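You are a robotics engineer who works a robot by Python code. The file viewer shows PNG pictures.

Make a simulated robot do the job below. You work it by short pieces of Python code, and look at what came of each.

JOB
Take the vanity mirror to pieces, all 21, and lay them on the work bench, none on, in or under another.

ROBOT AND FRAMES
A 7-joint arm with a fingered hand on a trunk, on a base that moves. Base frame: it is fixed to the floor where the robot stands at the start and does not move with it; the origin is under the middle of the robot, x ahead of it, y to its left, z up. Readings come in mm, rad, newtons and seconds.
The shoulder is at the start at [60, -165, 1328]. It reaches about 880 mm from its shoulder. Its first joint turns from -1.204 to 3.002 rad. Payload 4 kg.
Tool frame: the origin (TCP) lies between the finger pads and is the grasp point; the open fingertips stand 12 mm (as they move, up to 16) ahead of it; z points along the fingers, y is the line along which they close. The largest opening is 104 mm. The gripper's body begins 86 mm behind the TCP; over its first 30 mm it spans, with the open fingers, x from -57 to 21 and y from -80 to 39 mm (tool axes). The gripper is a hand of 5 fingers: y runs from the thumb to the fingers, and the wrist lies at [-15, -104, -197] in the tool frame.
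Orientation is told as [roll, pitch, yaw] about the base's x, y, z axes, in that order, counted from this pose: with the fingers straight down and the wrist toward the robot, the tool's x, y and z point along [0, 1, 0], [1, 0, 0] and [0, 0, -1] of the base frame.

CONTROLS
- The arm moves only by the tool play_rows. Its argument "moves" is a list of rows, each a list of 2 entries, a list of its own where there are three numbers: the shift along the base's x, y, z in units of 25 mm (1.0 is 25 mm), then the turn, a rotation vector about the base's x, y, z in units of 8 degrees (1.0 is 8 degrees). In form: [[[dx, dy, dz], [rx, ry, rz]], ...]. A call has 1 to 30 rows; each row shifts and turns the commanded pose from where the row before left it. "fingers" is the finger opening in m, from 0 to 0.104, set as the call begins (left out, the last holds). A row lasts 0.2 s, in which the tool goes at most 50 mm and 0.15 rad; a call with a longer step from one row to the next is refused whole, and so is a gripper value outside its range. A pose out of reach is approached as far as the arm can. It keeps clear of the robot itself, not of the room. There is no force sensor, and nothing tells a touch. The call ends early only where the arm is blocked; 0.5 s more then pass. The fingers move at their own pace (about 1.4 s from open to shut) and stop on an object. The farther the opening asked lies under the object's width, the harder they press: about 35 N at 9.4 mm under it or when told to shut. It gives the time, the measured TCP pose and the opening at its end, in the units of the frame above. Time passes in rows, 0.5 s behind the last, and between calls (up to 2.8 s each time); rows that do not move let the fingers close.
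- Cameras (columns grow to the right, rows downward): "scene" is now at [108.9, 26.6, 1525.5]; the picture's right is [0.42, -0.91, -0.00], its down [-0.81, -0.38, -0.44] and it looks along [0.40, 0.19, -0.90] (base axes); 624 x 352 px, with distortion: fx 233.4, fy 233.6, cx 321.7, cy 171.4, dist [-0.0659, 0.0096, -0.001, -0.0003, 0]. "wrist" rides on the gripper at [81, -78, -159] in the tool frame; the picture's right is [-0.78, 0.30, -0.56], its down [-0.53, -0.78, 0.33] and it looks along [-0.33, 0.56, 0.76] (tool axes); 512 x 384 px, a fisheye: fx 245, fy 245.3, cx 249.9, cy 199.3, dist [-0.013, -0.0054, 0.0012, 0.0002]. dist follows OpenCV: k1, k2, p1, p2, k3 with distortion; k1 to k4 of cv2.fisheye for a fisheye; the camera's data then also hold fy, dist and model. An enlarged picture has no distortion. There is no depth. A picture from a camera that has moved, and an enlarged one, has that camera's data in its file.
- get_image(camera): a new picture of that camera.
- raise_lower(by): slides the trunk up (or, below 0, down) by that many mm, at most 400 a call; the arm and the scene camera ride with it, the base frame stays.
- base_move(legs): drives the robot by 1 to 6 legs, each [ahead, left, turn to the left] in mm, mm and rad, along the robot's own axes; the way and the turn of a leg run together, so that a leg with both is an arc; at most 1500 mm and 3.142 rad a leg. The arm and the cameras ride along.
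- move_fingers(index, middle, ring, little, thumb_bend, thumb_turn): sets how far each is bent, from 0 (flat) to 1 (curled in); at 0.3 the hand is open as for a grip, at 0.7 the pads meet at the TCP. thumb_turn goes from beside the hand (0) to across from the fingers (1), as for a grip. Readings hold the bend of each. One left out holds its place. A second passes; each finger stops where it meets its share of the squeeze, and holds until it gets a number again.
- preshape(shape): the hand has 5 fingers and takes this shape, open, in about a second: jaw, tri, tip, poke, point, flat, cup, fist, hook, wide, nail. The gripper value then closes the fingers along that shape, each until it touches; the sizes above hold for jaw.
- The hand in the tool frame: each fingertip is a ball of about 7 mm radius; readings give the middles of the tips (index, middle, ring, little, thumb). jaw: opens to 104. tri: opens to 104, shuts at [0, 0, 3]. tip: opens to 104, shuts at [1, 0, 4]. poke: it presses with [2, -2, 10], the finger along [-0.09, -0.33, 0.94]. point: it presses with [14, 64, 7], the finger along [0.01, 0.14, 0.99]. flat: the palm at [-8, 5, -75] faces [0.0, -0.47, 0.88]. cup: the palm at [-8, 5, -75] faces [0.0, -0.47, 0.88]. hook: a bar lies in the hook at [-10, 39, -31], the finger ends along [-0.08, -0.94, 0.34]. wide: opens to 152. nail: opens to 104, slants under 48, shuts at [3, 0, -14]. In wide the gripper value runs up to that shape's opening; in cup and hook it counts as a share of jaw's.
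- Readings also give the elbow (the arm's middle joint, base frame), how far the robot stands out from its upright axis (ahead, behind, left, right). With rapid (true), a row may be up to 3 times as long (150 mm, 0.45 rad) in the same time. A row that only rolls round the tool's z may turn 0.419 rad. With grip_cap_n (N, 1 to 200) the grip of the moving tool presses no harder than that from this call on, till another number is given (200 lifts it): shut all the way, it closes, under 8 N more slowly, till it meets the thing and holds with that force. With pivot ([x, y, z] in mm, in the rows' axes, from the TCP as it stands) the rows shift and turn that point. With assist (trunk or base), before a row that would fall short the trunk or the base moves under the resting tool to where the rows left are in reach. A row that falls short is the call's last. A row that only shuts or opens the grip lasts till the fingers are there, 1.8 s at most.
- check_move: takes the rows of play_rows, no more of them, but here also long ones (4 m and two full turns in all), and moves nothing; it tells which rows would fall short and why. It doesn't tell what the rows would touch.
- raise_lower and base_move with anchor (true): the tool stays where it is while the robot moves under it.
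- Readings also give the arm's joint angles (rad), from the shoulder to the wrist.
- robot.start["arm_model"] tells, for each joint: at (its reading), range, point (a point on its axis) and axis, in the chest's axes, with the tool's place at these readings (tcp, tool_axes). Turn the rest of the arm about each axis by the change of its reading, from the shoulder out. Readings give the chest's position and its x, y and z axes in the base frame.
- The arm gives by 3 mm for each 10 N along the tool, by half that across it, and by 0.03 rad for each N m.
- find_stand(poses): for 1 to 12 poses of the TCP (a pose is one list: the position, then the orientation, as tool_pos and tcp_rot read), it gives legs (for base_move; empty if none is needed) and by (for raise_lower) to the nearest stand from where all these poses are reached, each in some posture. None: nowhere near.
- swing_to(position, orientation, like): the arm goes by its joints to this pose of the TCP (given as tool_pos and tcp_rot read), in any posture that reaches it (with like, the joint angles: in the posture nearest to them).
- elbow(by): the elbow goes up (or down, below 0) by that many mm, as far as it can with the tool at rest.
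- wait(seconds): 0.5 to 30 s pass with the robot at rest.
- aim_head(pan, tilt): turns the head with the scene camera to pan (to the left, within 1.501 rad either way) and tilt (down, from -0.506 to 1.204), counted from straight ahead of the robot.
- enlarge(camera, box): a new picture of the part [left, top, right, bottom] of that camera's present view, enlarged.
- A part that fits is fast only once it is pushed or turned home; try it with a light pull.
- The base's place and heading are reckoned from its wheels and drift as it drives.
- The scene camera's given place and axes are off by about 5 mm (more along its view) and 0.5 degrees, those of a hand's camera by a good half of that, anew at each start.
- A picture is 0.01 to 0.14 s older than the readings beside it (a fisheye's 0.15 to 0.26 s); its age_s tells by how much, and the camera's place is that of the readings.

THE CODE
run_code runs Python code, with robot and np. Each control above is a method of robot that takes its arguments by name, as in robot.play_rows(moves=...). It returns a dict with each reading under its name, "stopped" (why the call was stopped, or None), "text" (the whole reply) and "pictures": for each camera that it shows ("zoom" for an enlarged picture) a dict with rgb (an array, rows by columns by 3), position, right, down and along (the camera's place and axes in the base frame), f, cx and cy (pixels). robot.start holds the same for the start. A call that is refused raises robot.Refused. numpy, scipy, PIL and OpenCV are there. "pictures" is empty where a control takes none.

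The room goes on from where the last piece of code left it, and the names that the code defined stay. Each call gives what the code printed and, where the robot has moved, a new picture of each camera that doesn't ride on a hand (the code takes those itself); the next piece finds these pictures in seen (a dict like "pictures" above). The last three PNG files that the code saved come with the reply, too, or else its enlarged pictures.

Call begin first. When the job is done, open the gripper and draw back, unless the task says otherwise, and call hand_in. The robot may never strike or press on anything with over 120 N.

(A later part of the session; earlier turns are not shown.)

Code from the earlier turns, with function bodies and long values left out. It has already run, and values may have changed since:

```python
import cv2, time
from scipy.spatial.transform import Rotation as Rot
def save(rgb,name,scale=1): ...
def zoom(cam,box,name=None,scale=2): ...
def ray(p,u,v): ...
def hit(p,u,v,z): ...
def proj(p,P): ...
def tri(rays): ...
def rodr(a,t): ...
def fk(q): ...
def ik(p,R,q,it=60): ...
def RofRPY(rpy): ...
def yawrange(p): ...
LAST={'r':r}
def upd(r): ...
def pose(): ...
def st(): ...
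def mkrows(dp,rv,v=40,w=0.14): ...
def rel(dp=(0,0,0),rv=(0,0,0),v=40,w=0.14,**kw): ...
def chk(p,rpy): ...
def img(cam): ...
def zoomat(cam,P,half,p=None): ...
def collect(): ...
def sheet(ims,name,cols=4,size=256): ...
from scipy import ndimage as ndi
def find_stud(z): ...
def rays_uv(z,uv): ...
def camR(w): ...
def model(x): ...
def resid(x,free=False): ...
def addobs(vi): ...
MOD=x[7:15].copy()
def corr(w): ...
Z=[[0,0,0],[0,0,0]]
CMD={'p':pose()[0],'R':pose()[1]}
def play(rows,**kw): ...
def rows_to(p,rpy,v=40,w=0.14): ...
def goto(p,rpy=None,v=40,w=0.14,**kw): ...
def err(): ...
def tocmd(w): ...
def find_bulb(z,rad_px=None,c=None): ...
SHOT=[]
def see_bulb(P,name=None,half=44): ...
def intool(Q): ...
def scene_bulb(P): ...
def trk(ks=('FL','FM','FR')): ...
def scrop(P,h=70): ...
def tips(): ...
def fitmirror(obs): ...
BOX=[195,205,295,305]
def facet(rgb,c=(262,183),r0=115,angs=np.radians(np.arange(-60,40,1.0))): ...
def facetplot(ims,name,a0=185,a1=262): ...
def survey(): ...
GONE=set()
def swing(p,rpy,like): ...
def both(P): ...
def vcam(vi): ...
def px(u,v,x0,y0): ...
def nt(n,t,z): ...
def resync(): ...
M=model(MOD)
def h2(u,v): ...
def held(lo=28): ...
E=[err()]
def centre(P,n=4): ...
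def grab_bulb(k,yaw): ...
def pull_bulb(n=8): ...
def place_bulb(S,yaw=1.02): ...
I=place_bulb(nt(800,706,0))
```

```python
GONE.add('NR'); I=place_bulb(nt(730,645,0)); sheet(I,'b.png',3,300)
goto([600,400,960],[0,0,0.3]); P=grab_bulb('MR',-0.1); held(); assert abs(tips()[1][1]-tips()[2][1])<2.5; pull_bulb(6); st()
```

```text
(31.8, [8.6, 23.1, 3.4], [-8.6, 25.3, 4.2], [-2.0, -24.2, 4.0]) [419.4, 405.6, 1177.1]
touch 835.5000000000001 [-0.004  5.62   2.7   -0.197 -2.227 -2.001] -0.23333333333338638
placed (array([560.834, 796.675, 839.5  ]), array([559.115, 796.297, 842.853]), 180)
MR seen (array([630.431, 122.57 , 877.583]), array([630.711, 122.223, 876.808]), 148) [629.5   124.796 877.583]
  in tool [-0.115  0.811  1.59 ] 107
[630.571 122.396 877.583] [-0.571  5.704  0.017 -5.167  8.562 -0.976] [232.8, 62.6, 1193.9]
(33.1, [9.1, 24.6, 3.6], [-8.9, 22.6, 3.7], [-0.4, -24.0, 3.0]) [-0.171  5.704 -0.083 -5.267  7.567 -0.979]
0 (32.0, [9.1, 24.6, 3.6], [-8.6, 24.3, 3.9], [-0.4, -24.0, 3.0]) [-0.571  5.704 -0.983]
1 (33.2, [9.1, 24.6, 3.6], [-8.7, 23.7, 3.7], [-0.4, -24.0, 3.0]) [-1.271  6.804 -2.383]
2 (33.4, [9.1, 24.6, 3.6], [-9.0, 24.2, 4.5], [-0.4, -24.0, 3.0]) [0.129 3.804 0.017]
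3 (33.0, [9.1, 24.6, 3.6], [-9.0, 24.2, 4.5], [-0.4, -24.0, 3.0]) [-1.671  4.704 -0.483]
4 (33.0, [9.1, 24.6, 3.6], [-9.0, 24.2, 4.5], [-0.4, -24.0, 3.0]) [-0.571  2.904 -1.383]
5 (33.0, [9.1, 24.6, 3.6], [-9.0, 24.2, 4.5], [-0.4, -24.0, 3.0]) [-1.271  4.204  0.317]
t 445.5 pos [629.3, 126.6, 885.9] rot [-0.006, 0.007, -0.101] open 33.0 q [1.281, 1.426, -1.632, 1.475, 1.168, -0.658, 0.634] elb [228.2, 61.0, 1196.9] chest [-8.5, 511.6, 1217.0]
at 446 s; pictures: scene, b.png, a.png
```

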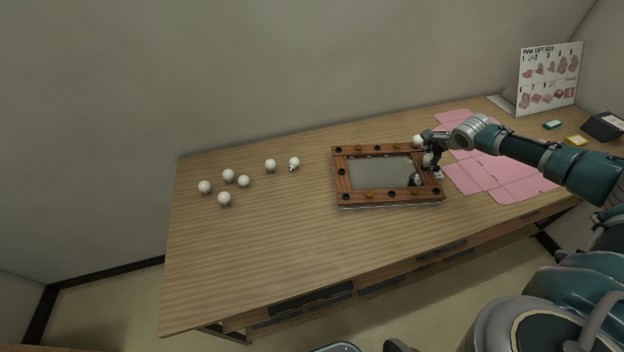

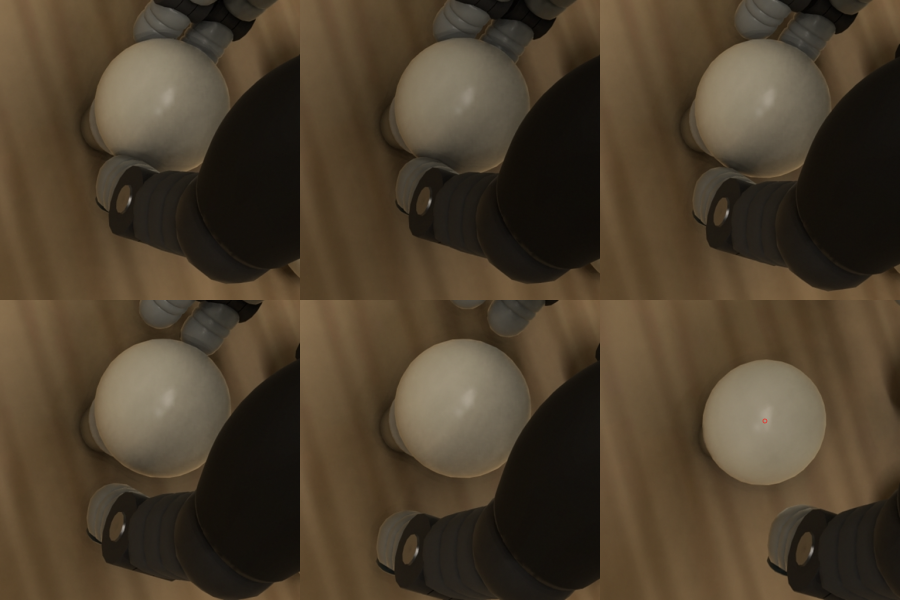

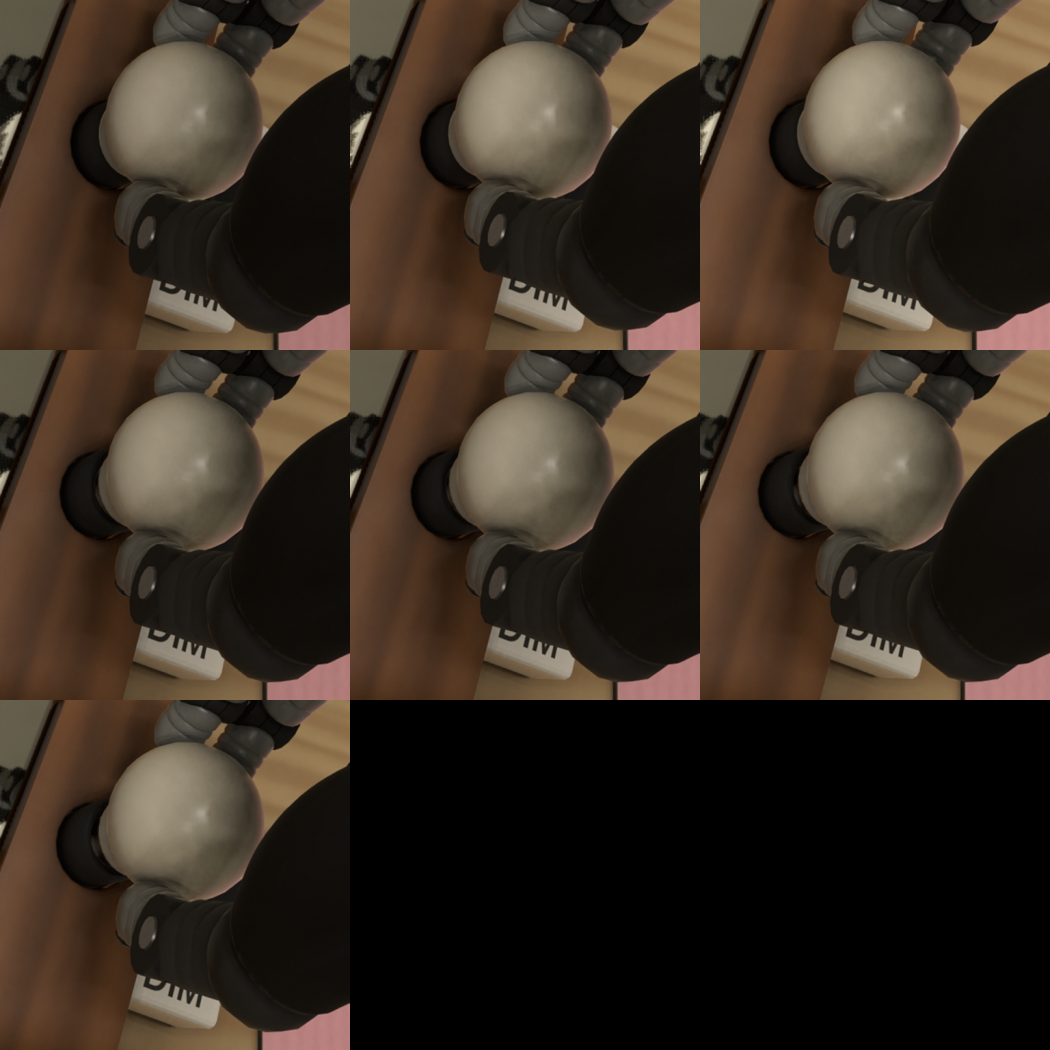

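```python
GONE.add('MR'); I=place_bulb(nt(748,520,0)); sheet(I,'b.png',3,300)
E=[err()]; goto([650,450,960],[0,0,0.5]); E.append(err()); goto([680,250,960],[0,0,0.0]); E.append(err()); print(np.array(E))
def sync(E):
    e=np.mean(E,0); CMD['p']=CMD['p']+e[:3]; CMD['R']=Rot.from_rotvec(e[3:]/1000).as_matrix()@CMD['R']
sync(E)
P=grab_bulb('FR',-0.3); held(); assert abs(tips()[1][1]-tips()[2][1])<2.5; pull_bulb(6); st()
```

```text
(27.3, [9.6, 20.9, 4.8], [-8.1, 21.2, 3.7], [0.2, -22.8, 3.3])
Traceback (most recent call last):
  File "code60", line 2, in <module>
    GONE.add('MR'); I=place_bulb(nt(748,520,0)); sheet(I,'b.png',3,300)
                      ~~~~~~~~~~^^^^^^^^^^^^^^^
  File "code57", line 3, in place_bulb
    rel([0,0,8],v=4); held(); goto([CMD['p'][0],CMD['p'][1],915],v=10); held()
                                                                        ~~~~^^
  File "code54", line 3, in held
    if tips()[0]<lo or abs(tips()[1][1]-tips()[2][1])>6: print(tips()); raise RuntimeError('grip doubtful')
                                                                        ^^^^^^^^^^^^^^^^^^^^^^^^^^^^^^^^^^^
RuntimeError: grip doubtful
at 448 s; pictures: scene
```

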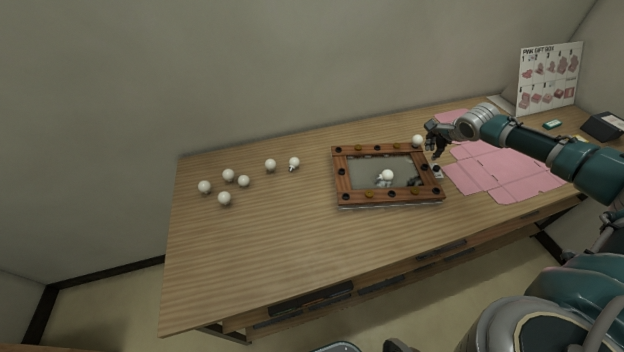

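```python
E=[err()]; rel([0,0,35],v=20,fingers=0.056); E.append(err()); s=img('scene'); Q=hit(s,387,175,852); print(Q)
goto(Q+[0,0,95],[0,0,0.3]); E.append(err()); print(np.array(E))
def sync(E):
    e=np.mean(E,0); CMD['p']=CMD['p']+e[:3]; CMD['R']=Rot.from_rotvec(e[3:]/1000).as_matrix()@CMD['R']
sync(E); s=see_bulb(Q); print(s,err())
z=tocmd(corr(zoomat('wrist',Q,90))); save(z['rgb'],'a.png',2); save(scrop(Q,130),'b.png',1.5)
```

```text
[597.171 275.197 852.   ]
[[-1.571  4.104 -0.7   -5.267  7.567 -0.979]
 [-1.471  3.004 -0.5   -5.267  7.567 -0.979]
 [-2.471  3.403 -0.9   -4.334  3.901 -4.992]]
(array([584.736, 268.586, 852.   ]), array([589.837, 264.83 , 837.143]), 35) [-0.634 -0.101 -0.2    0.611 -2.451 -2.672]
at 451 s; pictures: scene, a.png, b.png
```

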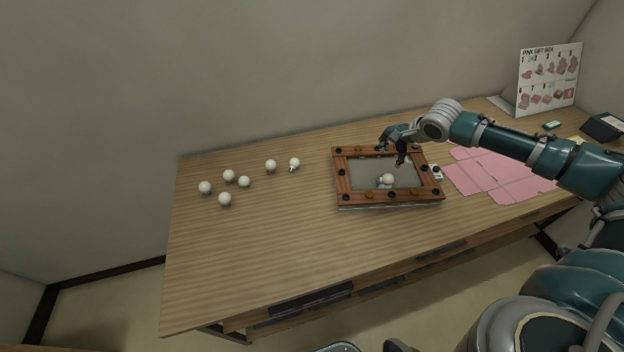

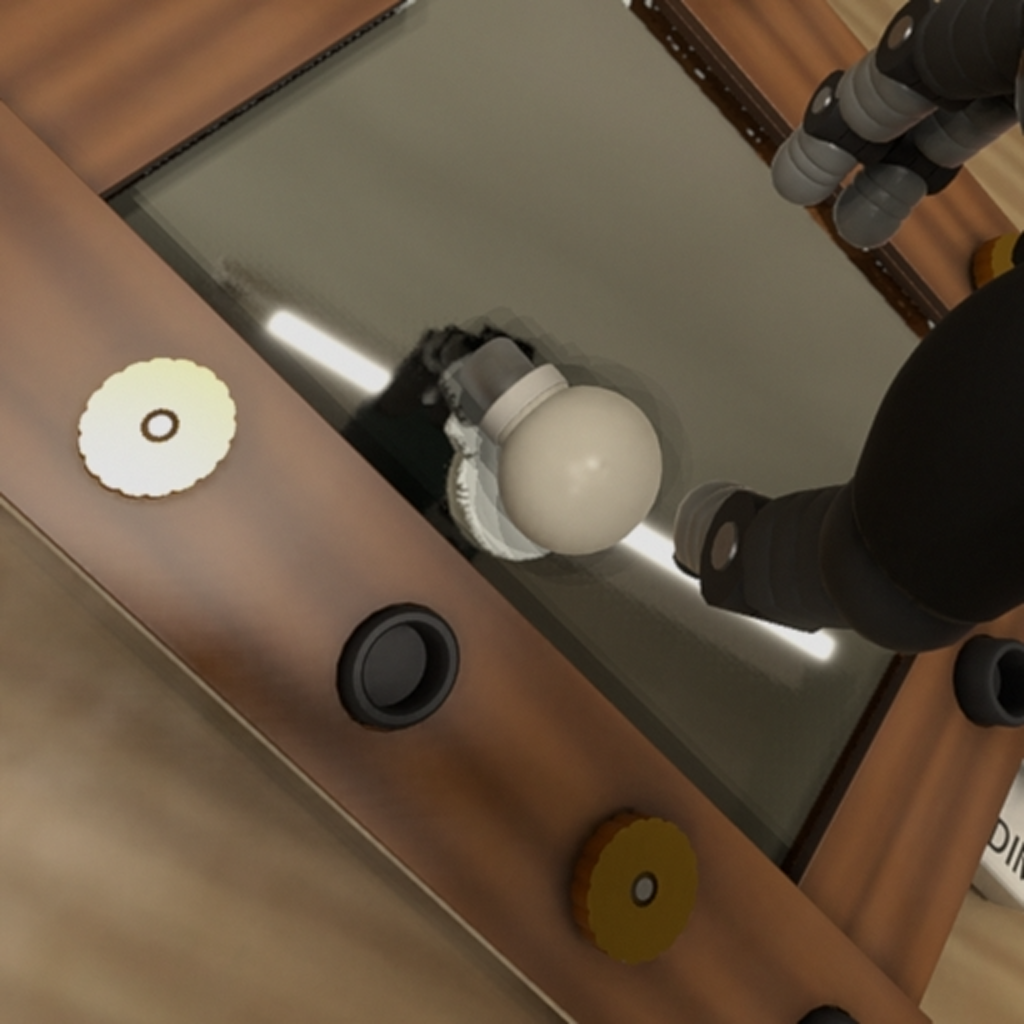

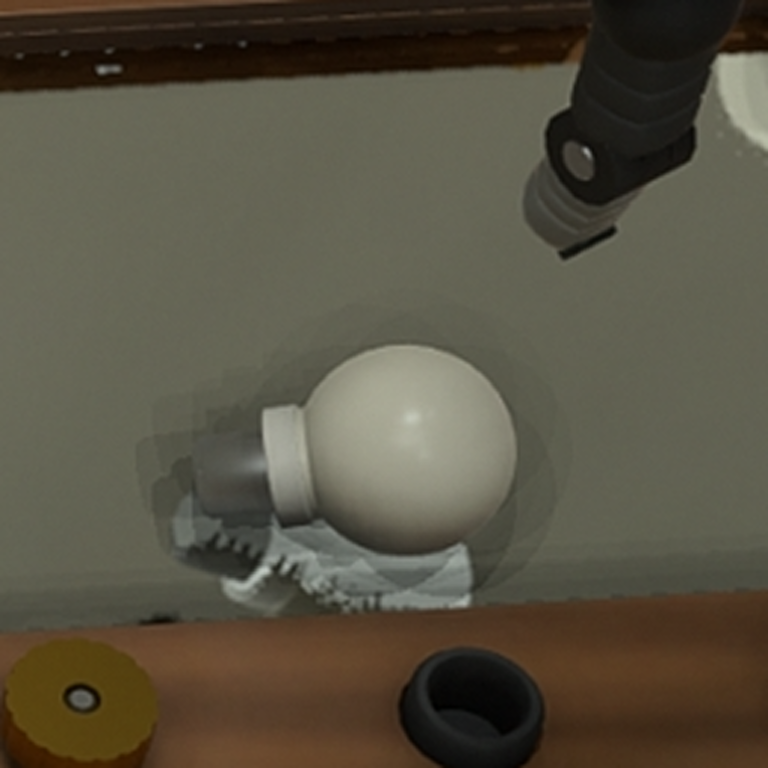

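```python
Q=hit(z,*h2(580,470),852); print(Q,hit(z,*h2(483,360),841),hit(z,*h2(470,565),845),hit(z,*h2(300,388),845),hit(z,*h2(398,665),852))
def find_bulb(z,rad_px=None,c=None):
    rgb=z['rgb']; H,Wd=rgb.shape[:2]
    f=cv2.GaussianBlur(rgb.astype(np.float32),(0,0),1.3); cx,cy=c; r0=rad_px; pts=[]; ids=[]
    for ia,a in enumerate(np.linspace(0,2*np.pi,180,endpoint=False)):
        rr=np.arange(0.6*r0,1.45*r0,0.5); xs=cx+rr*np.cos(a); ys=cy+rr*np.sin(a)
        ok=(xs>1)&(xs<Wd-2)&(ys>1)&(ys<H-2)
        if ok.sum()<10: continue
        gr=np.sqrt(sum(np.gradient(ndi.map_coordinates(f[...,ch],[ys[ok],xs[ok]],order=1))**2 for ch in range(3)))
        pk=[j for j in range(1,len(gr)-1) if gr[j]>1.3 and gr[j]>=gr[j-1] and gr[j]>gr[j+1]]
        for j in pk[:2]: pts.append((xs[ok][j],ys[ok][j])); ids.append(ia)
    if len(pts)<30: return None
    ids=np.array(ids); D=rays_uv(z,np.array(pts)); rng=np.random.default_rng(0); bi=None; bs=0; tol=1.3/z['f']
    cc=ray(z,*c)[1]@z['along']; aexp=r0/z['f']*cc**1.5
    for _ in range(2500):
        s=D[rng.choice(len(D),3,replace=False)]
        try: a=np.linalg.solve(s,np.ones(3))
        except: continue
        ang=np.arccos(min(1,1/np.linalg.norm(a))); a/=np.linalg.norm(a)
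        if abs(ang/aexp-1)>0.07: continue
        inl=np.abs(np.arccos(np.clip(D@a,-1,1))-ang)<tol; sc=len(set(ids[inl]))
        if sc>bs: bi=inl; bs=sc
    if bi is None: return None
    for _ in range(2):
        a=np.linalg.lstsq(D[bi],np.ones(bi.sum()),rcond=None)[0]; ang=np.arccos(1/np.linalg.norm(a)); a/=np.linalg.norm(a)
        bi=np.abs(np.arccos(np.clip(D@a,-1,1))-ang)<tol
    return a,ang,len(set(ids[bi]))
print(see_bulb(Q)); yaw=-0.55; print(chk(Q,[0,0,yaw]).split('\n')[0])
goto(Q+[0,0,40],[0,0,yaw],fingers=0.049); s=see_bulb(Q); print(s,err(),LAST['r']['elbow']); sheet(SHOT[-1:],'a.png',1,700)
```

```text
[583.342 269.561 852.   ] [589.217 304.537 841.   ] [552.239 273.479 845.   ] [554.173 329.962 845.   ] [527.013 272.818 852.   ]
(array([584.781, 268.712, 852.   ]), array([589.406, 265.316, 838.54 ]), 97)
every row is in reach
(array([581.677, 269.344, 852.   ]), array([581.725, 269.12 , 851.59 ]), 121) [ 0.558  1.339 -0.9   -0.386 -4.455  0.004] [276.8, 91.5, 1177.9]
at 453 s; pictures: scene, a.png
```

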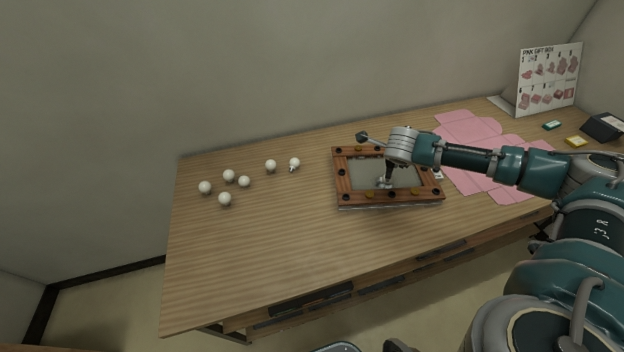

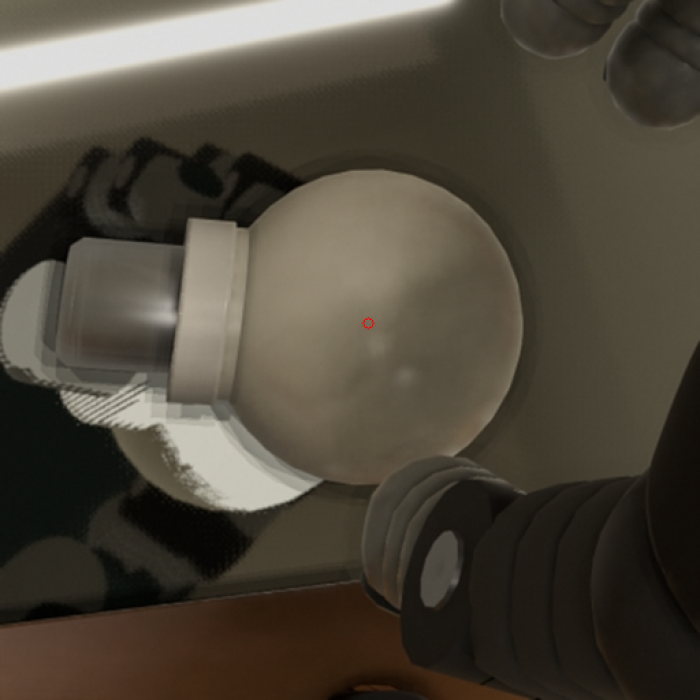

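```python
Q=np.array([581.7,269.2,851.8]); yaw=-0.85; print(chk(Q+[0,0,-3],[0,0,yaw]).split('\n')[0])
goto(Q+[0,0,30],[0,0,yaw]); s=see_bulb(Q); print(s,err(),LAST['r']['joint angles'],LAST['r']['elbow']); Q[:2]=s[0][:2]
goto(Q+[0,0,8],v=8); Q,d=centre(Q); goto(Q+[0,0,-2],v=4); s=see_bulb(Q); print(intool(s[1]),s[2],err()); I=[zoom('wrist',BOX)['rgb']]
play([Z]*8,fingers=0.031,grip_cap_n=8); print(tips(),err()); I.append(zoom('wrist',BOX)['rgb'])
rel([0,0,5],v=2.5); print(tips(),err()); I.append(zoom('wrist',BOX)['rgb'])
for i in range(3):
    rel([3,0,0]); upd(robot.wait(seconds=1.5)); print(tips()); I.append(zoom('wrist',BOX)['rgb'])
sheet(I,'a.png',3,400)
```

```text
every row is in reach
(array([581.933, 266.901, 851.8  ]), array([581.977, 267.594, 852.971]), 125) [ 0.1    3.7    1.2   -2.916 -1.224 -3.001] [1.285, 1.164, -1.616, 1.833, 0.737, -1.489, 1.902] [300.9, 107.0, 1171.5]
  in tool [ 2.733 -1.042  7.106] 115
  in tool [ 1.353 -0.772  8.799] 122
  in tool [-0.68  -0.433  7.278] 116
[-1.276 -1.442  1.328] 113 [ 0.969  0.851  0.2   -7.238 -2.37   0.989]
(33.2, [8.7, 23.4, 3.9], [-9.4, 22.5, 3.0], [0.9, -25.3, 2.5]) [ 0.869  0.851  0.4   -5.168 -3.209 -0.003]
(33.1, [8.7, 23.4, 3.9], [-9.4, 22.5, 3.0], [0.9, -25.3, 2.5]) [ 0.969  1.151 -0.5   -5.168 -3.209 -0.003]
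(33.1, [8.7, 23.4, 3.9], [-9.4, 22.5, 3.0], [0.9, -25.3, 2.5])
(33.1, [8.7, 23.4, 3.9], [-9.4, 22.5, 3.0], [0.9, -25.3, 2.5])
(33.2, [8.0, 23.1, 4.3], [-7.6, 23.2, 4.7], [0.9, -25.3, 2.5])
at 466 s; pictures: scene, a.png
```

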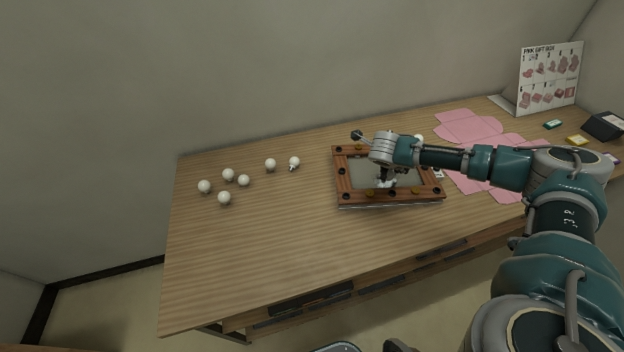

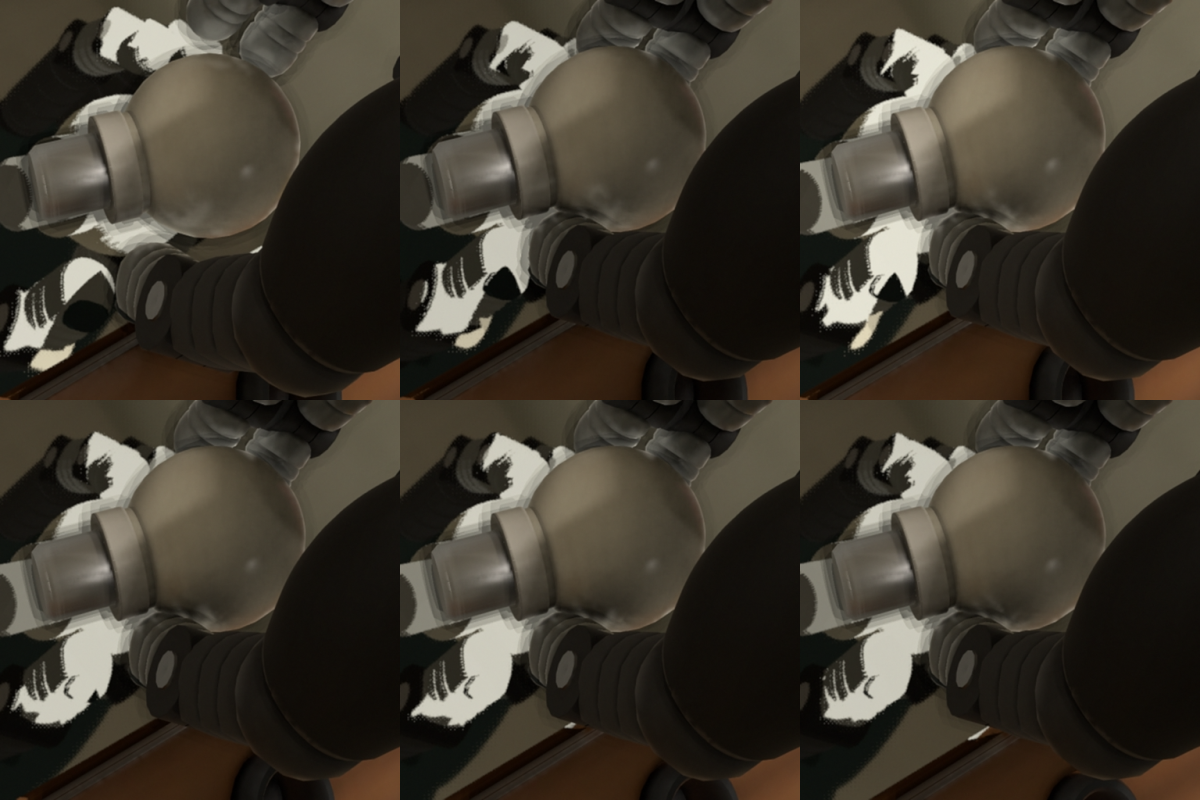

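```python
I=[]
def hop(p,yaw,v=12):
    goto(p,[0,0,yaw],v=v,w=0.06); I.append(zoom('wrist',BOX)['rgb']); held()
hop([605,300,858],-0.5); hop([600,330,880],-0.2,8); hop([582,420,880],0.1); hop([575,500,880],0.2); hop([580,560,838],0.2); S=nt(750,515,0); hop(S+[0,0,838],0.2)
E=[err()]; goto(S+[0,0,826],None,v=6); E.append(err()); b=np.mean(E,0)[2]; print(b,tips())
for i in range(8):
    rel([0,0,-1.5]); e=err(); print(CMD['p'][2],e)
    if e[2]-b>2.3 and CMD['p'][2]<822: break
I.append(zoom('wrist',BOX)['rgb'])
rel([0,0,2]); play([Z]*4,fingers=0.042); play([Z],fingers=0.058); rel([0,0,40],v=8); print(see_bulb(S+[0,0,822])); I.append(SHOT[-1]); goto(S+[0,0,950],v=25)
sheet(I,'a.png',4,300)
```

```text
1.0500000000000682 (33.2, [8.7, 21.9, 4.5], [-9.1, 23.3, 4.2], [-0.4, -24.7, 3.8])
824.5 [ 0.368  0.587  0.     4.119 -0.183  1.002]
823.0 [ 1.668  1.387 -0.3    4.119 -0.183  1.002]
821.5 [-0.432  2.787 -0.7    4.119 -0.183  1.002]
820.0 [ 0.068  1.987 -0.5    4.119 -0.183  1.002]
818.5 [ 0.668  2.787  1.     4.119 -0.183  1.002]
817.0 [ 1.268  3.188  1.8    4.119 -0.183  1.002]
815.5 [ 1.868  2.587  1.4    4.119 -0.183  1.002]
814.0 [ 1.468  2.887  2.7    4.517 -2.143  1.006]
(array([606.275, 676.562, 822.   ]), array([606.299, 676.546, 821.948]), 143)
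at 489 s; pictures: scene, a.png
```

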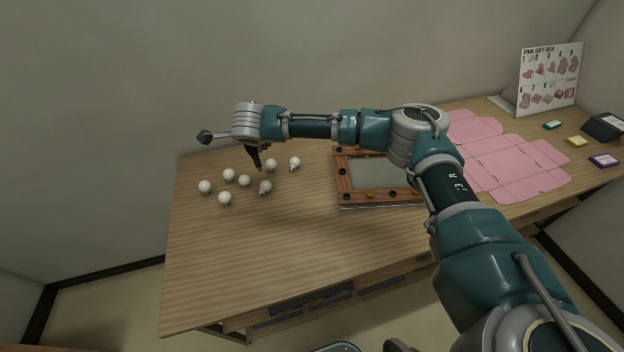

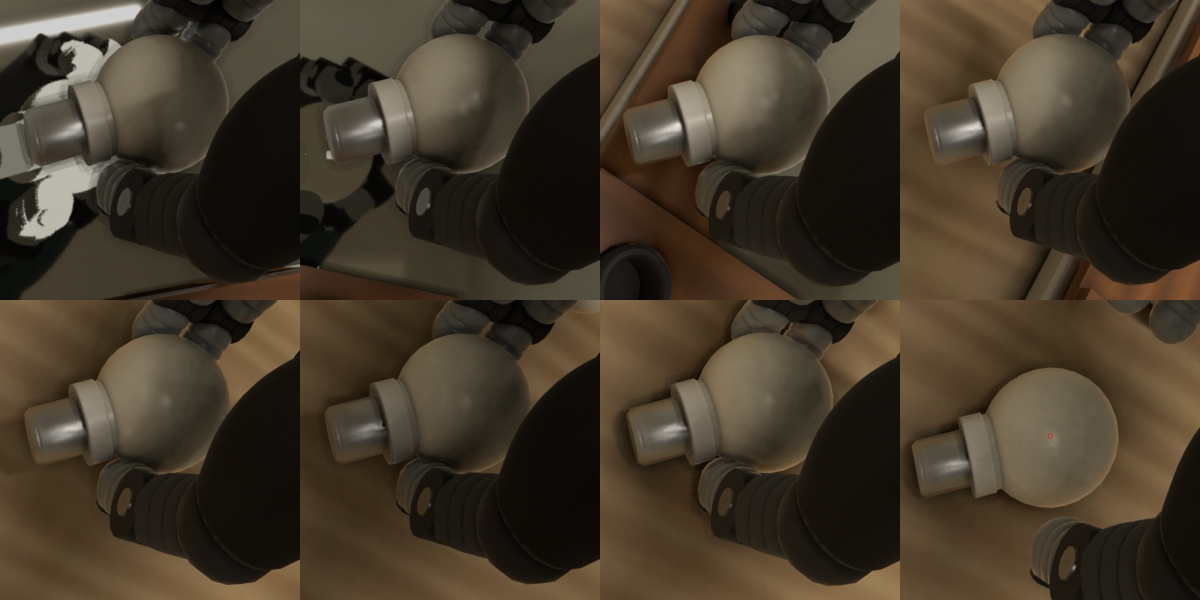

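```python
goto([660,350,960],[0,0,0.0])
def grab_bulb(k,yaw):
    P=M[k].copy(); goto(P+[0,0,80],[0,0,yaw],fingers=0.058); goto(P+[0,0,38]); s=see_bulb(P); print(k,'seen',s,P)
    assert s is not None and s[2]>90 and np.linalg.norm(s[1]-P)<12
    P[:2]=(s[0][:2]+s[1][:2])/2; goto(P+[0,0,-3],None,v=12); P,d=centre(P); print(P,err(),LAST['r']['elbow'])
    play([Z]*6,fingers=0.029,grip_cap_n=15); print(tips(),err()); return P
P=grab_bulb('FR',-0.3); held(); assert abs(tips()[1][1]-tips()[2][1])<2.5; pull_bulb(3); st()
```

```text
FR seen (array([734.735, 123.607, 877.583]), array([734.785, 123.513, 877.393]), 121) [733.475 123.228 877.583]
  in tool [-0.408  0.864  0.065] 117
[734.76  123.56  877.583] [ 0.34   1.64  -1.783  4.85  -4.634  2.009] [316.2, 127.9, 1158.4]
(33.9, [7.4, 23.2, 3.6], [-9.0, 22.8, 2.1], [-0.4, -24.7, 3.0]) [ 0.64   2.74  -0.483  2.939 -4.045  2.006]
0 (33.9, [7.4, 23.2, 3.6], [-9.0, 22.8, 2.1], [-0.4, -24.7, 3.0]) [ 0.64   2.64  -1.783]
1 (33.3, [7.4, 23.2, 3.6], [-9.0, 22.8, 2.1], [0.5, -25.4, 3.2]) [ 0.54   2.64  -3.883]
2 (32.7, [7.4, 23.2, 3.6], [-9.0, 22.8, 2.1], [0.1, -24.9, 1.9]) [ 1.04   2.64  -0.583]
t 499.4 pos [735.8, 126.2, 878.5] rot [0.007, -0.004, -0.298] open 32.7 q [1.232, 1.084, -1.475, 0.981, 1.173, -0.74, 0.635] elb [317.1, 124.1, 1158.3] chest [-7.3, 510.4, 1217.0]
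at 499 s; pictures: scene, a.png
```

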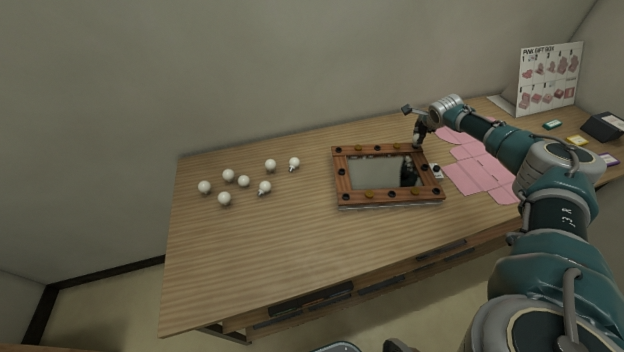

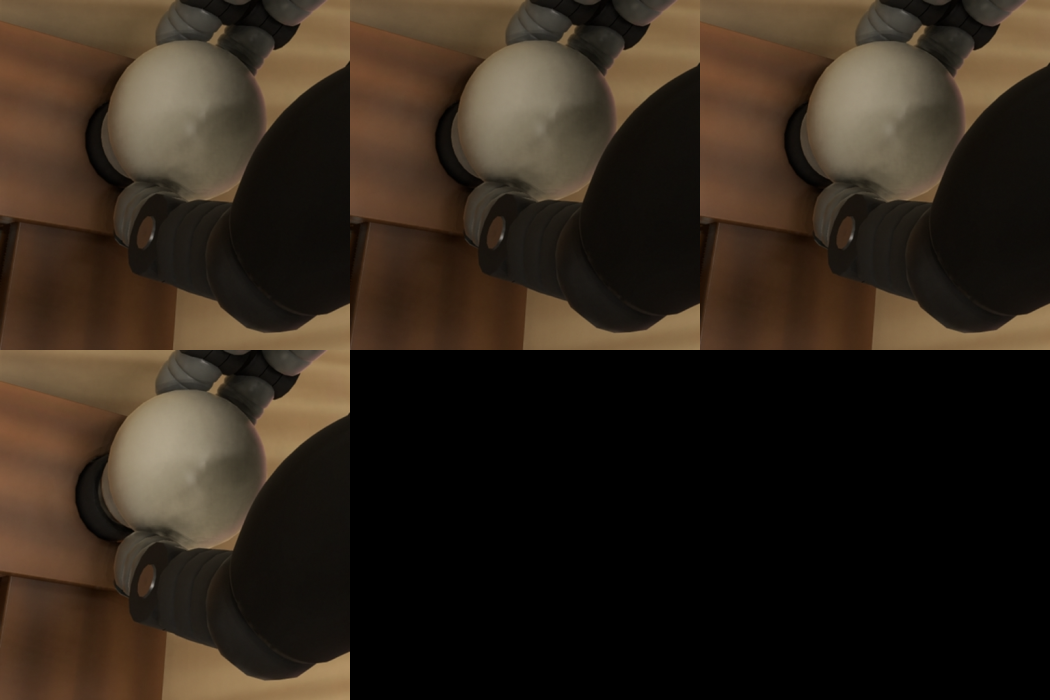

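```python
play([Z]*4,grip_cap_n=6); I=[zoom('wrist',BOX)['rgb']]; print(tips())
for i in range(8):
    rel([0,0,2]); print(tips(),err()[:3]); I.append(zoom('wrist',BOX)['rgb']); held()
sheet(I,'a.png',3,350)
```

```text
(33.8, [8.2, 24.4, 3.9], [-9.1, 24.3, 3.0], [0.8, -25.0, 3.1])
(33.6, [8.2, 24.4, 3.9], [-9.2, 24.4, 4.2], [0.8, -25.0, 3.1]) [ 1.04   2.24  -0.983]
(33.6, [8.2, 24.4, 3.9], [-9.2, 24.4, 4.2], [0.8, -25.0, 3.1]) [ 0.74   2.84  -0.883]
(33.5, [8.2, 24.4, 3.9], [-9.2, 24.4, 4.2], [0.8, -25.0, 3.1]) [-0.06   2.34  -0.483]
(33.5, [8.2, 24.4, 3.9], [-9.2, 24.4, 4.2], [0.8, -25.0, 3.1]) [0.24  2.94  0.417]
(33.5, [8.8, 24.3, 4.5], [-9.2, 24.4, 4.2], [0.8, -25.0, 3.1]) [ 0.84   1.74  -0.383]
(33.5, [8.8, 24.3, 4.5], [-9.2, 24.4, 4.2], [0.8, -25.0, 3.1]) [ 0.24   1.64  -0.583]
(33.5, [8.8, 24.3, 4.5], [-9.2, 24.4, 4.2], [0.8, -25.0, 3.1]) [-0.86   1.54  -0.683]
(33.5, [8.8, 24.3, 4.5], [-9.2, 24.4, 4.2], [0.8, -25.0, 3.1]) [ 0.64   1.54  -0.683]
at 506 s; pictures: scene, a.png
```

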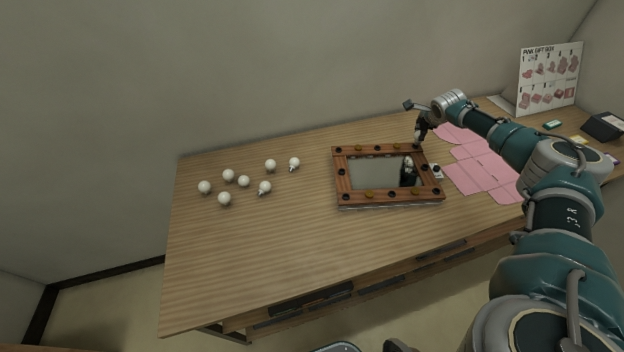

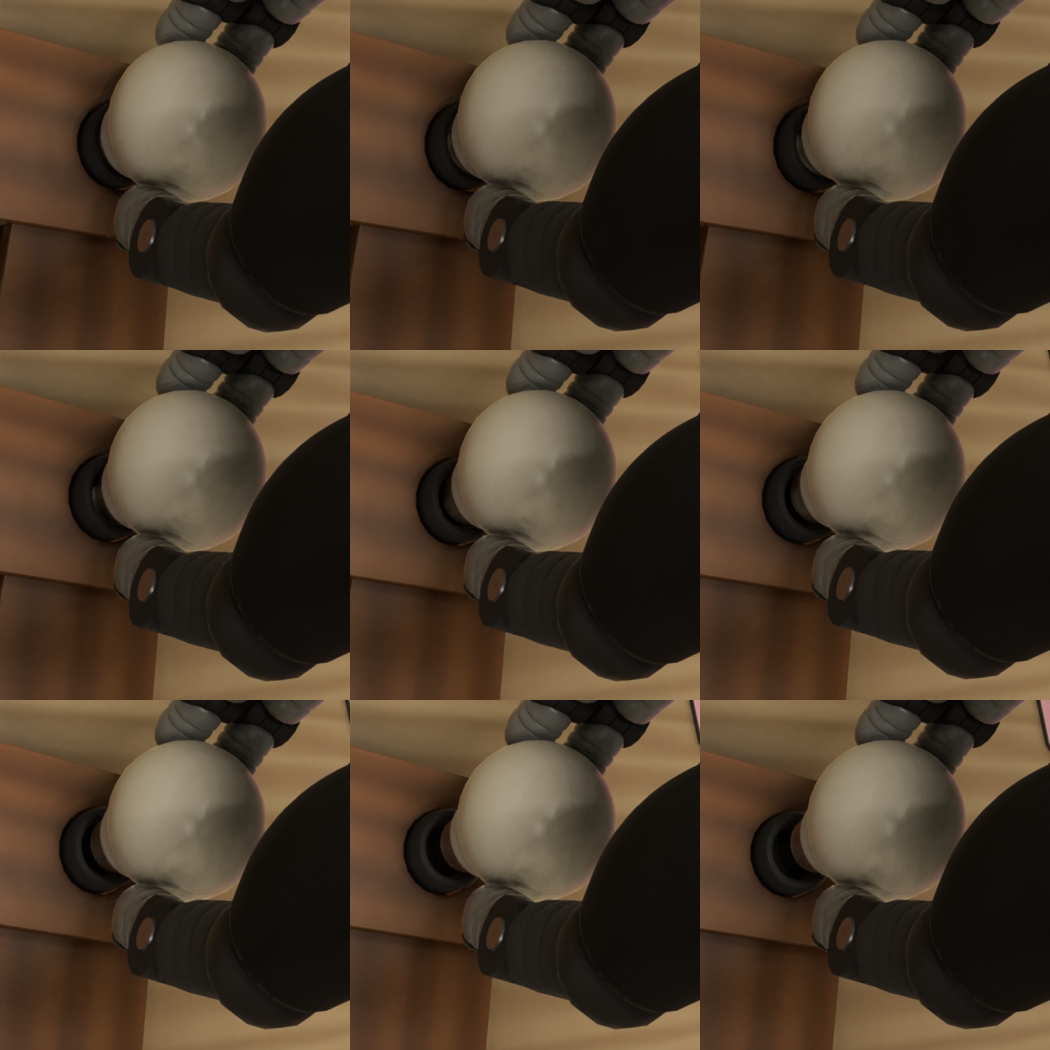

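```python
GONE.add('FR'); I=[]
hop([734,124,904],-0.3,4); hop([690,220,904],0.1,14); hop([680,400,904],0.5,14); hop([660,500,904],0.9,14); S=nt(745,430,0); hop(S+[0,0,860],1.0,10)
E=[err()]; goto(S+[0,0,843],None,v=6); E.append(err()); b=np.mean(E,0)[2]; print(b,tips())
for i in range(6):
    rel([0,0,-1.5]); e=err(); print(CMD['p'][2],e)
    if e[2]-b>2.3 and CMD['p'][2]<838.5: break
I.append(zoom('wrist',BOX)['rgb'])
rel([0,0,1.5]); play([Z,Z],grip_cap_n=1.5); play([Z]*5,fingers=0.040); I.append(zoom('wrist',BOX)['rgb']); play([Z]*3,fingers=0.05); play([Z],fingers=0.066); I.append(zoom('wrist',BOX)['rgb'])
rel([0,0,36],v=6); rel([0,0,24],v=12); print(see_bulb(S+[0,0,839.5])); goto(S+[0,0,950],v=20)
sheet(I,'a.png',4,300)
```

```text
(24.1, [9.3, 18.4, 4.2], [-9.1, 18.6, 3.9], [-0.5, -19.8, 2.9])
Traceback (most recent call last):
  File "code67", line 3, in <module>
    hop([734,124,904],-0.3,4); hop([690,220,904],0.1,14); hop([680,400,904],0.5,14); hop([660,500,904],0.9,14); S=nt(745,430,0); hop(S+[0,0,860],1.0,10)
                                                          ~~~^^^^^^^^^^^^^^^^^^^^^^
  File "code64", line 4, in hop
    goto(p,[0,0,yaw],v=v,w=0.06); I.append(zoom('wrist',BOX)['rgb']); held()
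                                                                      ~~~~^^
  File "code54", line 3, in held
    if tips()[0]<lo or abs(tips()[1][1]-tips()[2][1])>6: print(tips()); raise RuntimeError('grip doubtful')
                                                                        ^^^^^^^^^^^^^^^^^^^^^^^^^^^^^^^^^^^
RuntimeError: grip doubtful
at 512 s; pictures: scene, 1152_zoom.png, 1154_zoom.png, 1156_zoom.png
```

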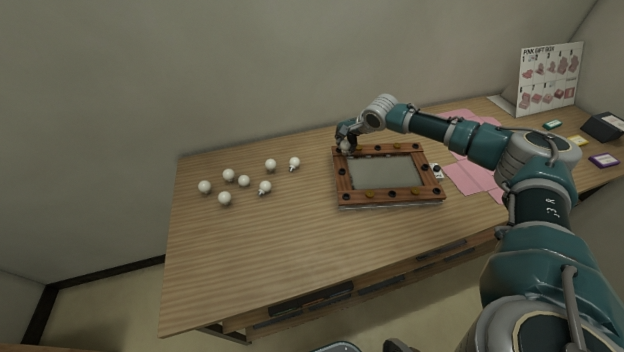

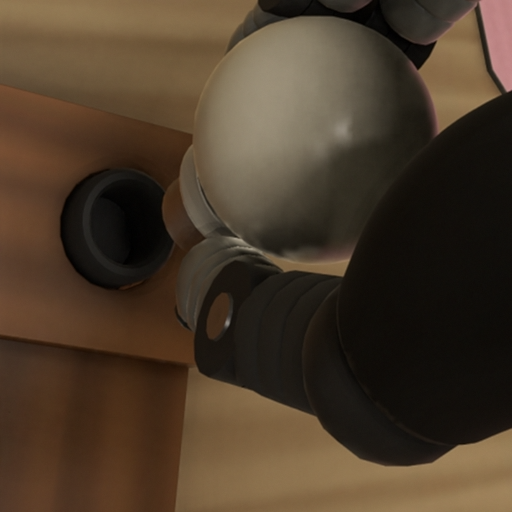

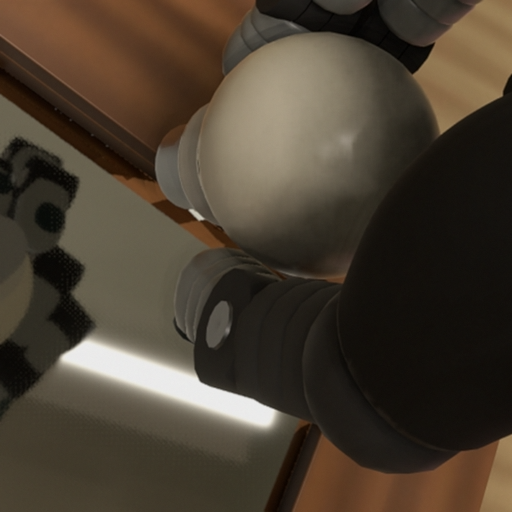

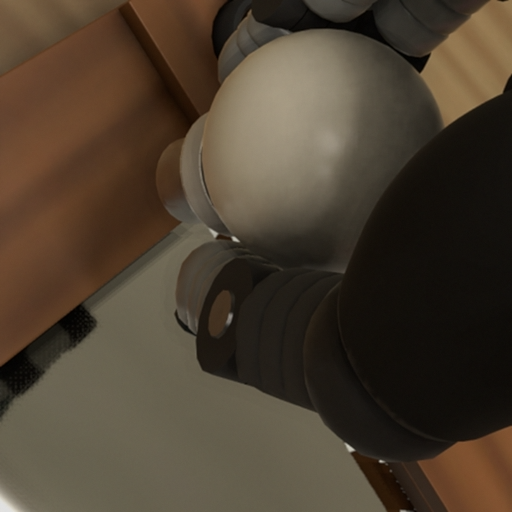

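```python
I=[zoom('wrist',BOX)['rgb'],scrop(CMD['p'],90)]
goto([680,410,893],v=4); print(tips()); goto([675,490,888],v=7); print(tips()); I.append(zoom('wrist',BOX)['rgb']); goto([660,520,845],v=6); print(tips()); I+=[zoom('wrist',BOX)['rgb'],scrop(CMD['p'],90)]
s=see_bulb(CMD['p']+[0,0,13]); print(intool(s[1]),s[2]); I.append(SHOT[-1])
sheet(I,'a.png',3,450)
```

```text
(24.1, [9.3, 18.4, 4.2], [-9.1, 18.6, 3.9], [-0.5, -19.8, 2.9])
(24.1, [9.3, 18.4, 4.2], [-9.1, 18.6, 3.9], [-0.5, -19.8, 2.9])
(24.1, [9.3, 18.4, 4.2], [-9.1, 18.6, 3.9], [-0.5, -19.8, 2.9])
[  0.137  -0.781 -15.952] 108
at 519 s; pictures: scene, a.png
```

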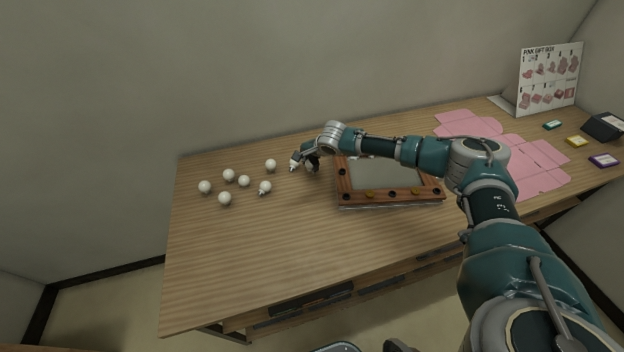

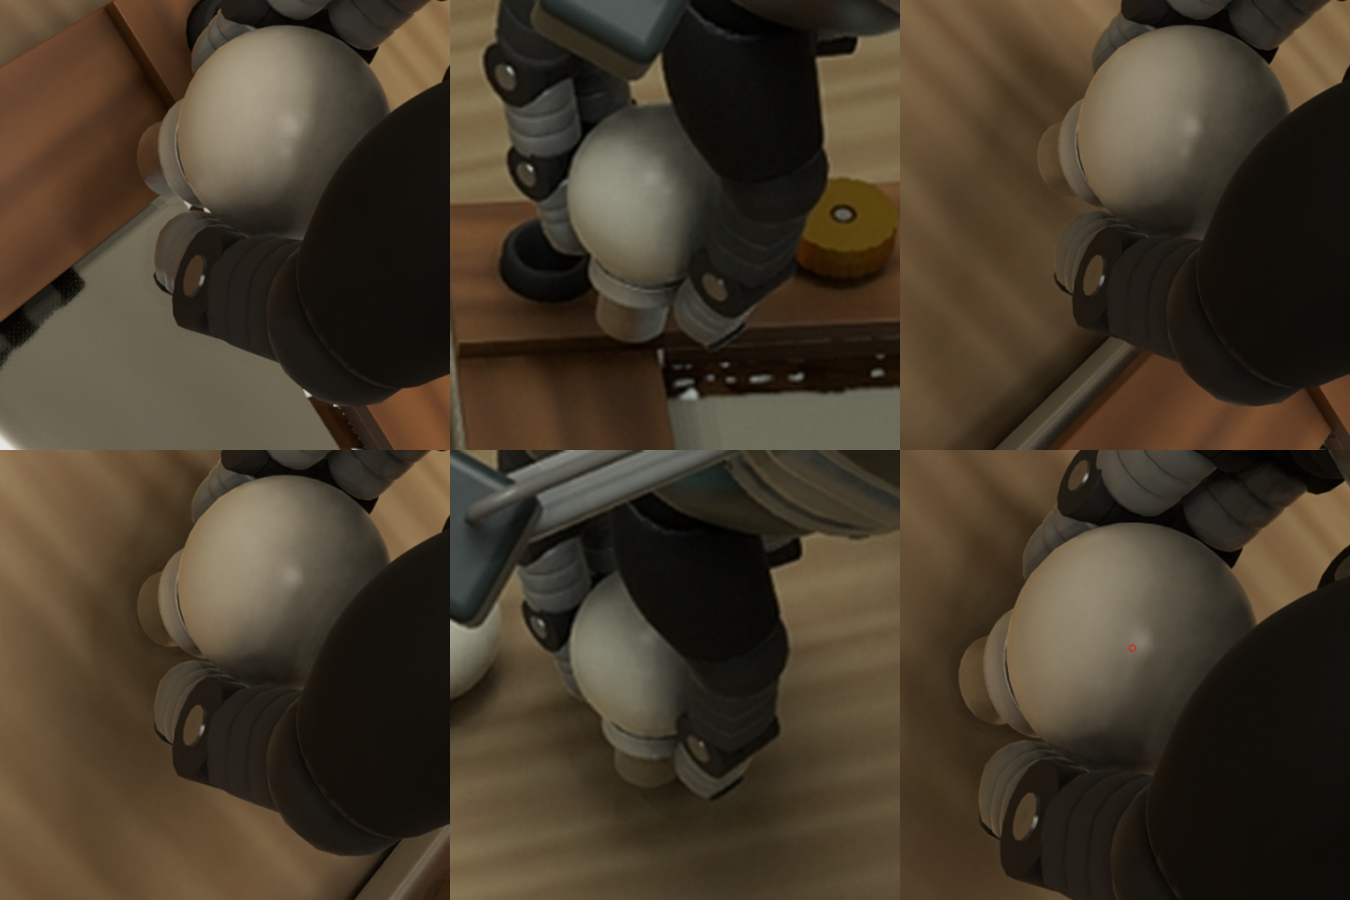

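```python
S=nt(745,425,0); Rt=RofRPY([0,0,0.9])@Rot.from_rotvec([0,-0.075,0]).as_matrix(); print(Rt@np.array([0.08,0,1]))
goto(S+[0,0,838],Rt,v=7,w=0.04); print(tips()); I=[zoom('wrist',BOX)['rgb']]
E=[err()]; goto(S+[0,0,828],None,v=4); E.append(err()); b=np.mean(E,0)[2]; print(b,tips())
for i in range(6):
    rel([0,0,-1.5]); e=err(); print(CMD['p'][2],e)
    if e[2]-b>2.0 and CMD['p'][2]<824: break
I.append(zoom('wrist',BOX)['rgb']); I.append(scrop(CMD['p'],90)); sheet(I,'a.png',3,450)
```

```text
[-0.004  0.003 -1.003]
(24.1, [9.3, 18.4, 4.2], [-9.1, 18.6, 3.9], [-0.5, -19.8, 2.9])
0.6999999999999886 (24.1, [9.3, 18.4, 4.2], [-9.1, 18.6, 3.9], [-0.5, -19.8, 2.9])
826.5000000000001 [-0.13   1.477  2.2    8.11   3.772 -1.984]
825.0000000000001 [ 0.67   1.877  0.9    8.11   3.772 -1.984]
823.5000000000001 [0.07  2.377 1.1   6.078 2.838 1.009]
822.0000000000001 [0.57  0.977 1.3   6.078 2.838 1.009]
820.5000000000001 [ 1.17   1.477 -0.2    6.078  2.838  1.009]
819.0000000000001 [1.67  2.077 2.5   6.078 2.838 1.009]
at 526 s; pictures: scene, a.png
```

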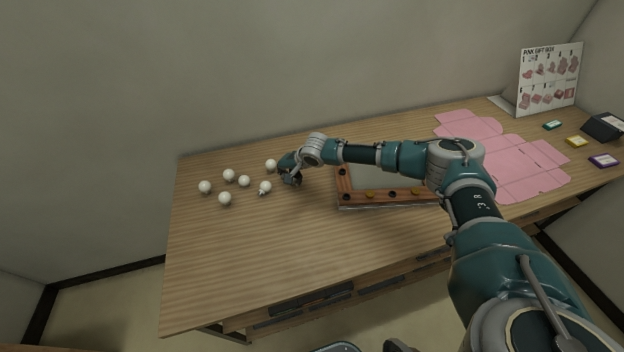

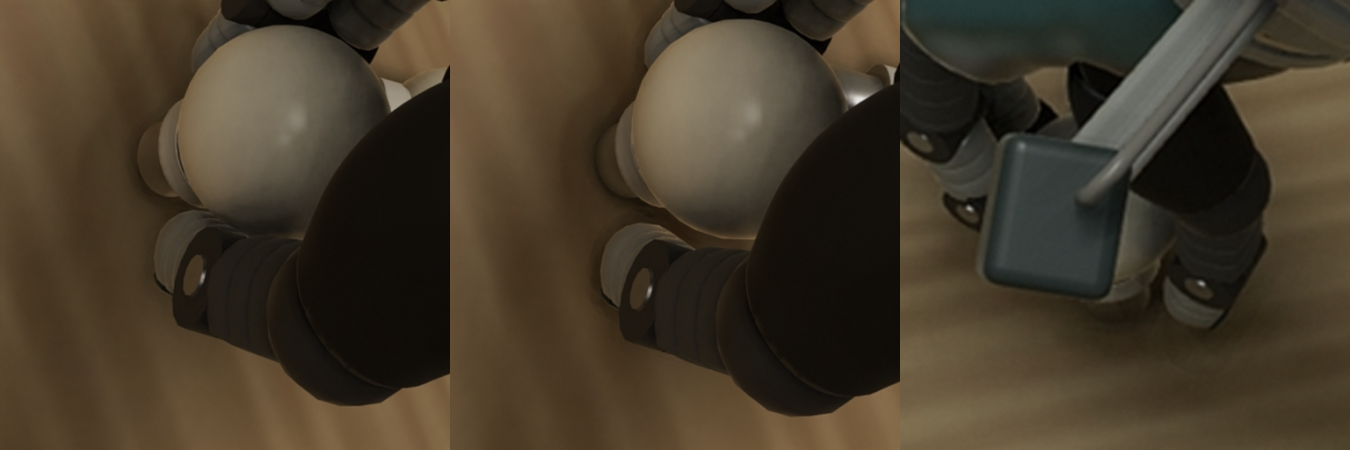

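```python
print(tips()); play([Z]*4,fingers=0.044); play([Z],fingers=0.062); I=[zoom('wrist',BOX)['rgb']]
rel([0,0,50],v=6); rel([0,0,30],v=12); print(see_bulb(S+[0,0,839.5])); I.append(SHOT[-1]); goto(S+[0,0,960],[0,0,0.9],v=20)
goto([600,300,980],[0,0,0.4]); st(); obs,w=survey(); t,e=fitmirror(obs); print(obs,t,e); MOD[:3]=t; M=model(MOD)
sheet(I,'a.png',2,400); zoom('scene',[180,130,320,215],'b.png');
```

```text
(29.0, [8.9, 20.3, 4.8], [-8.9, 20.8, 4.2], [0.6, -22.3, 2.8])
(array([624.785, 587.968, 839.5  ]), array([625.057, 587.985, 839.02 ]), 174)
t 534.9 pos [601.9, 301.3, 983.3] rot [0.003, 0.001, 0.4] open 60.2 q [1.368, 1.374, -1.449, 1.803, 1.307, -0.887, 0.346] elb [245.6, 67.6, 1204.7] chest [-7.5, 510.1, 1219.1]
{'nFL': array([729.667, 342.16 , 859.22 ])} [628.39  266.579   0.037] [0. 0.]
at 535 s; pictures: scene, a.png, b.png
```

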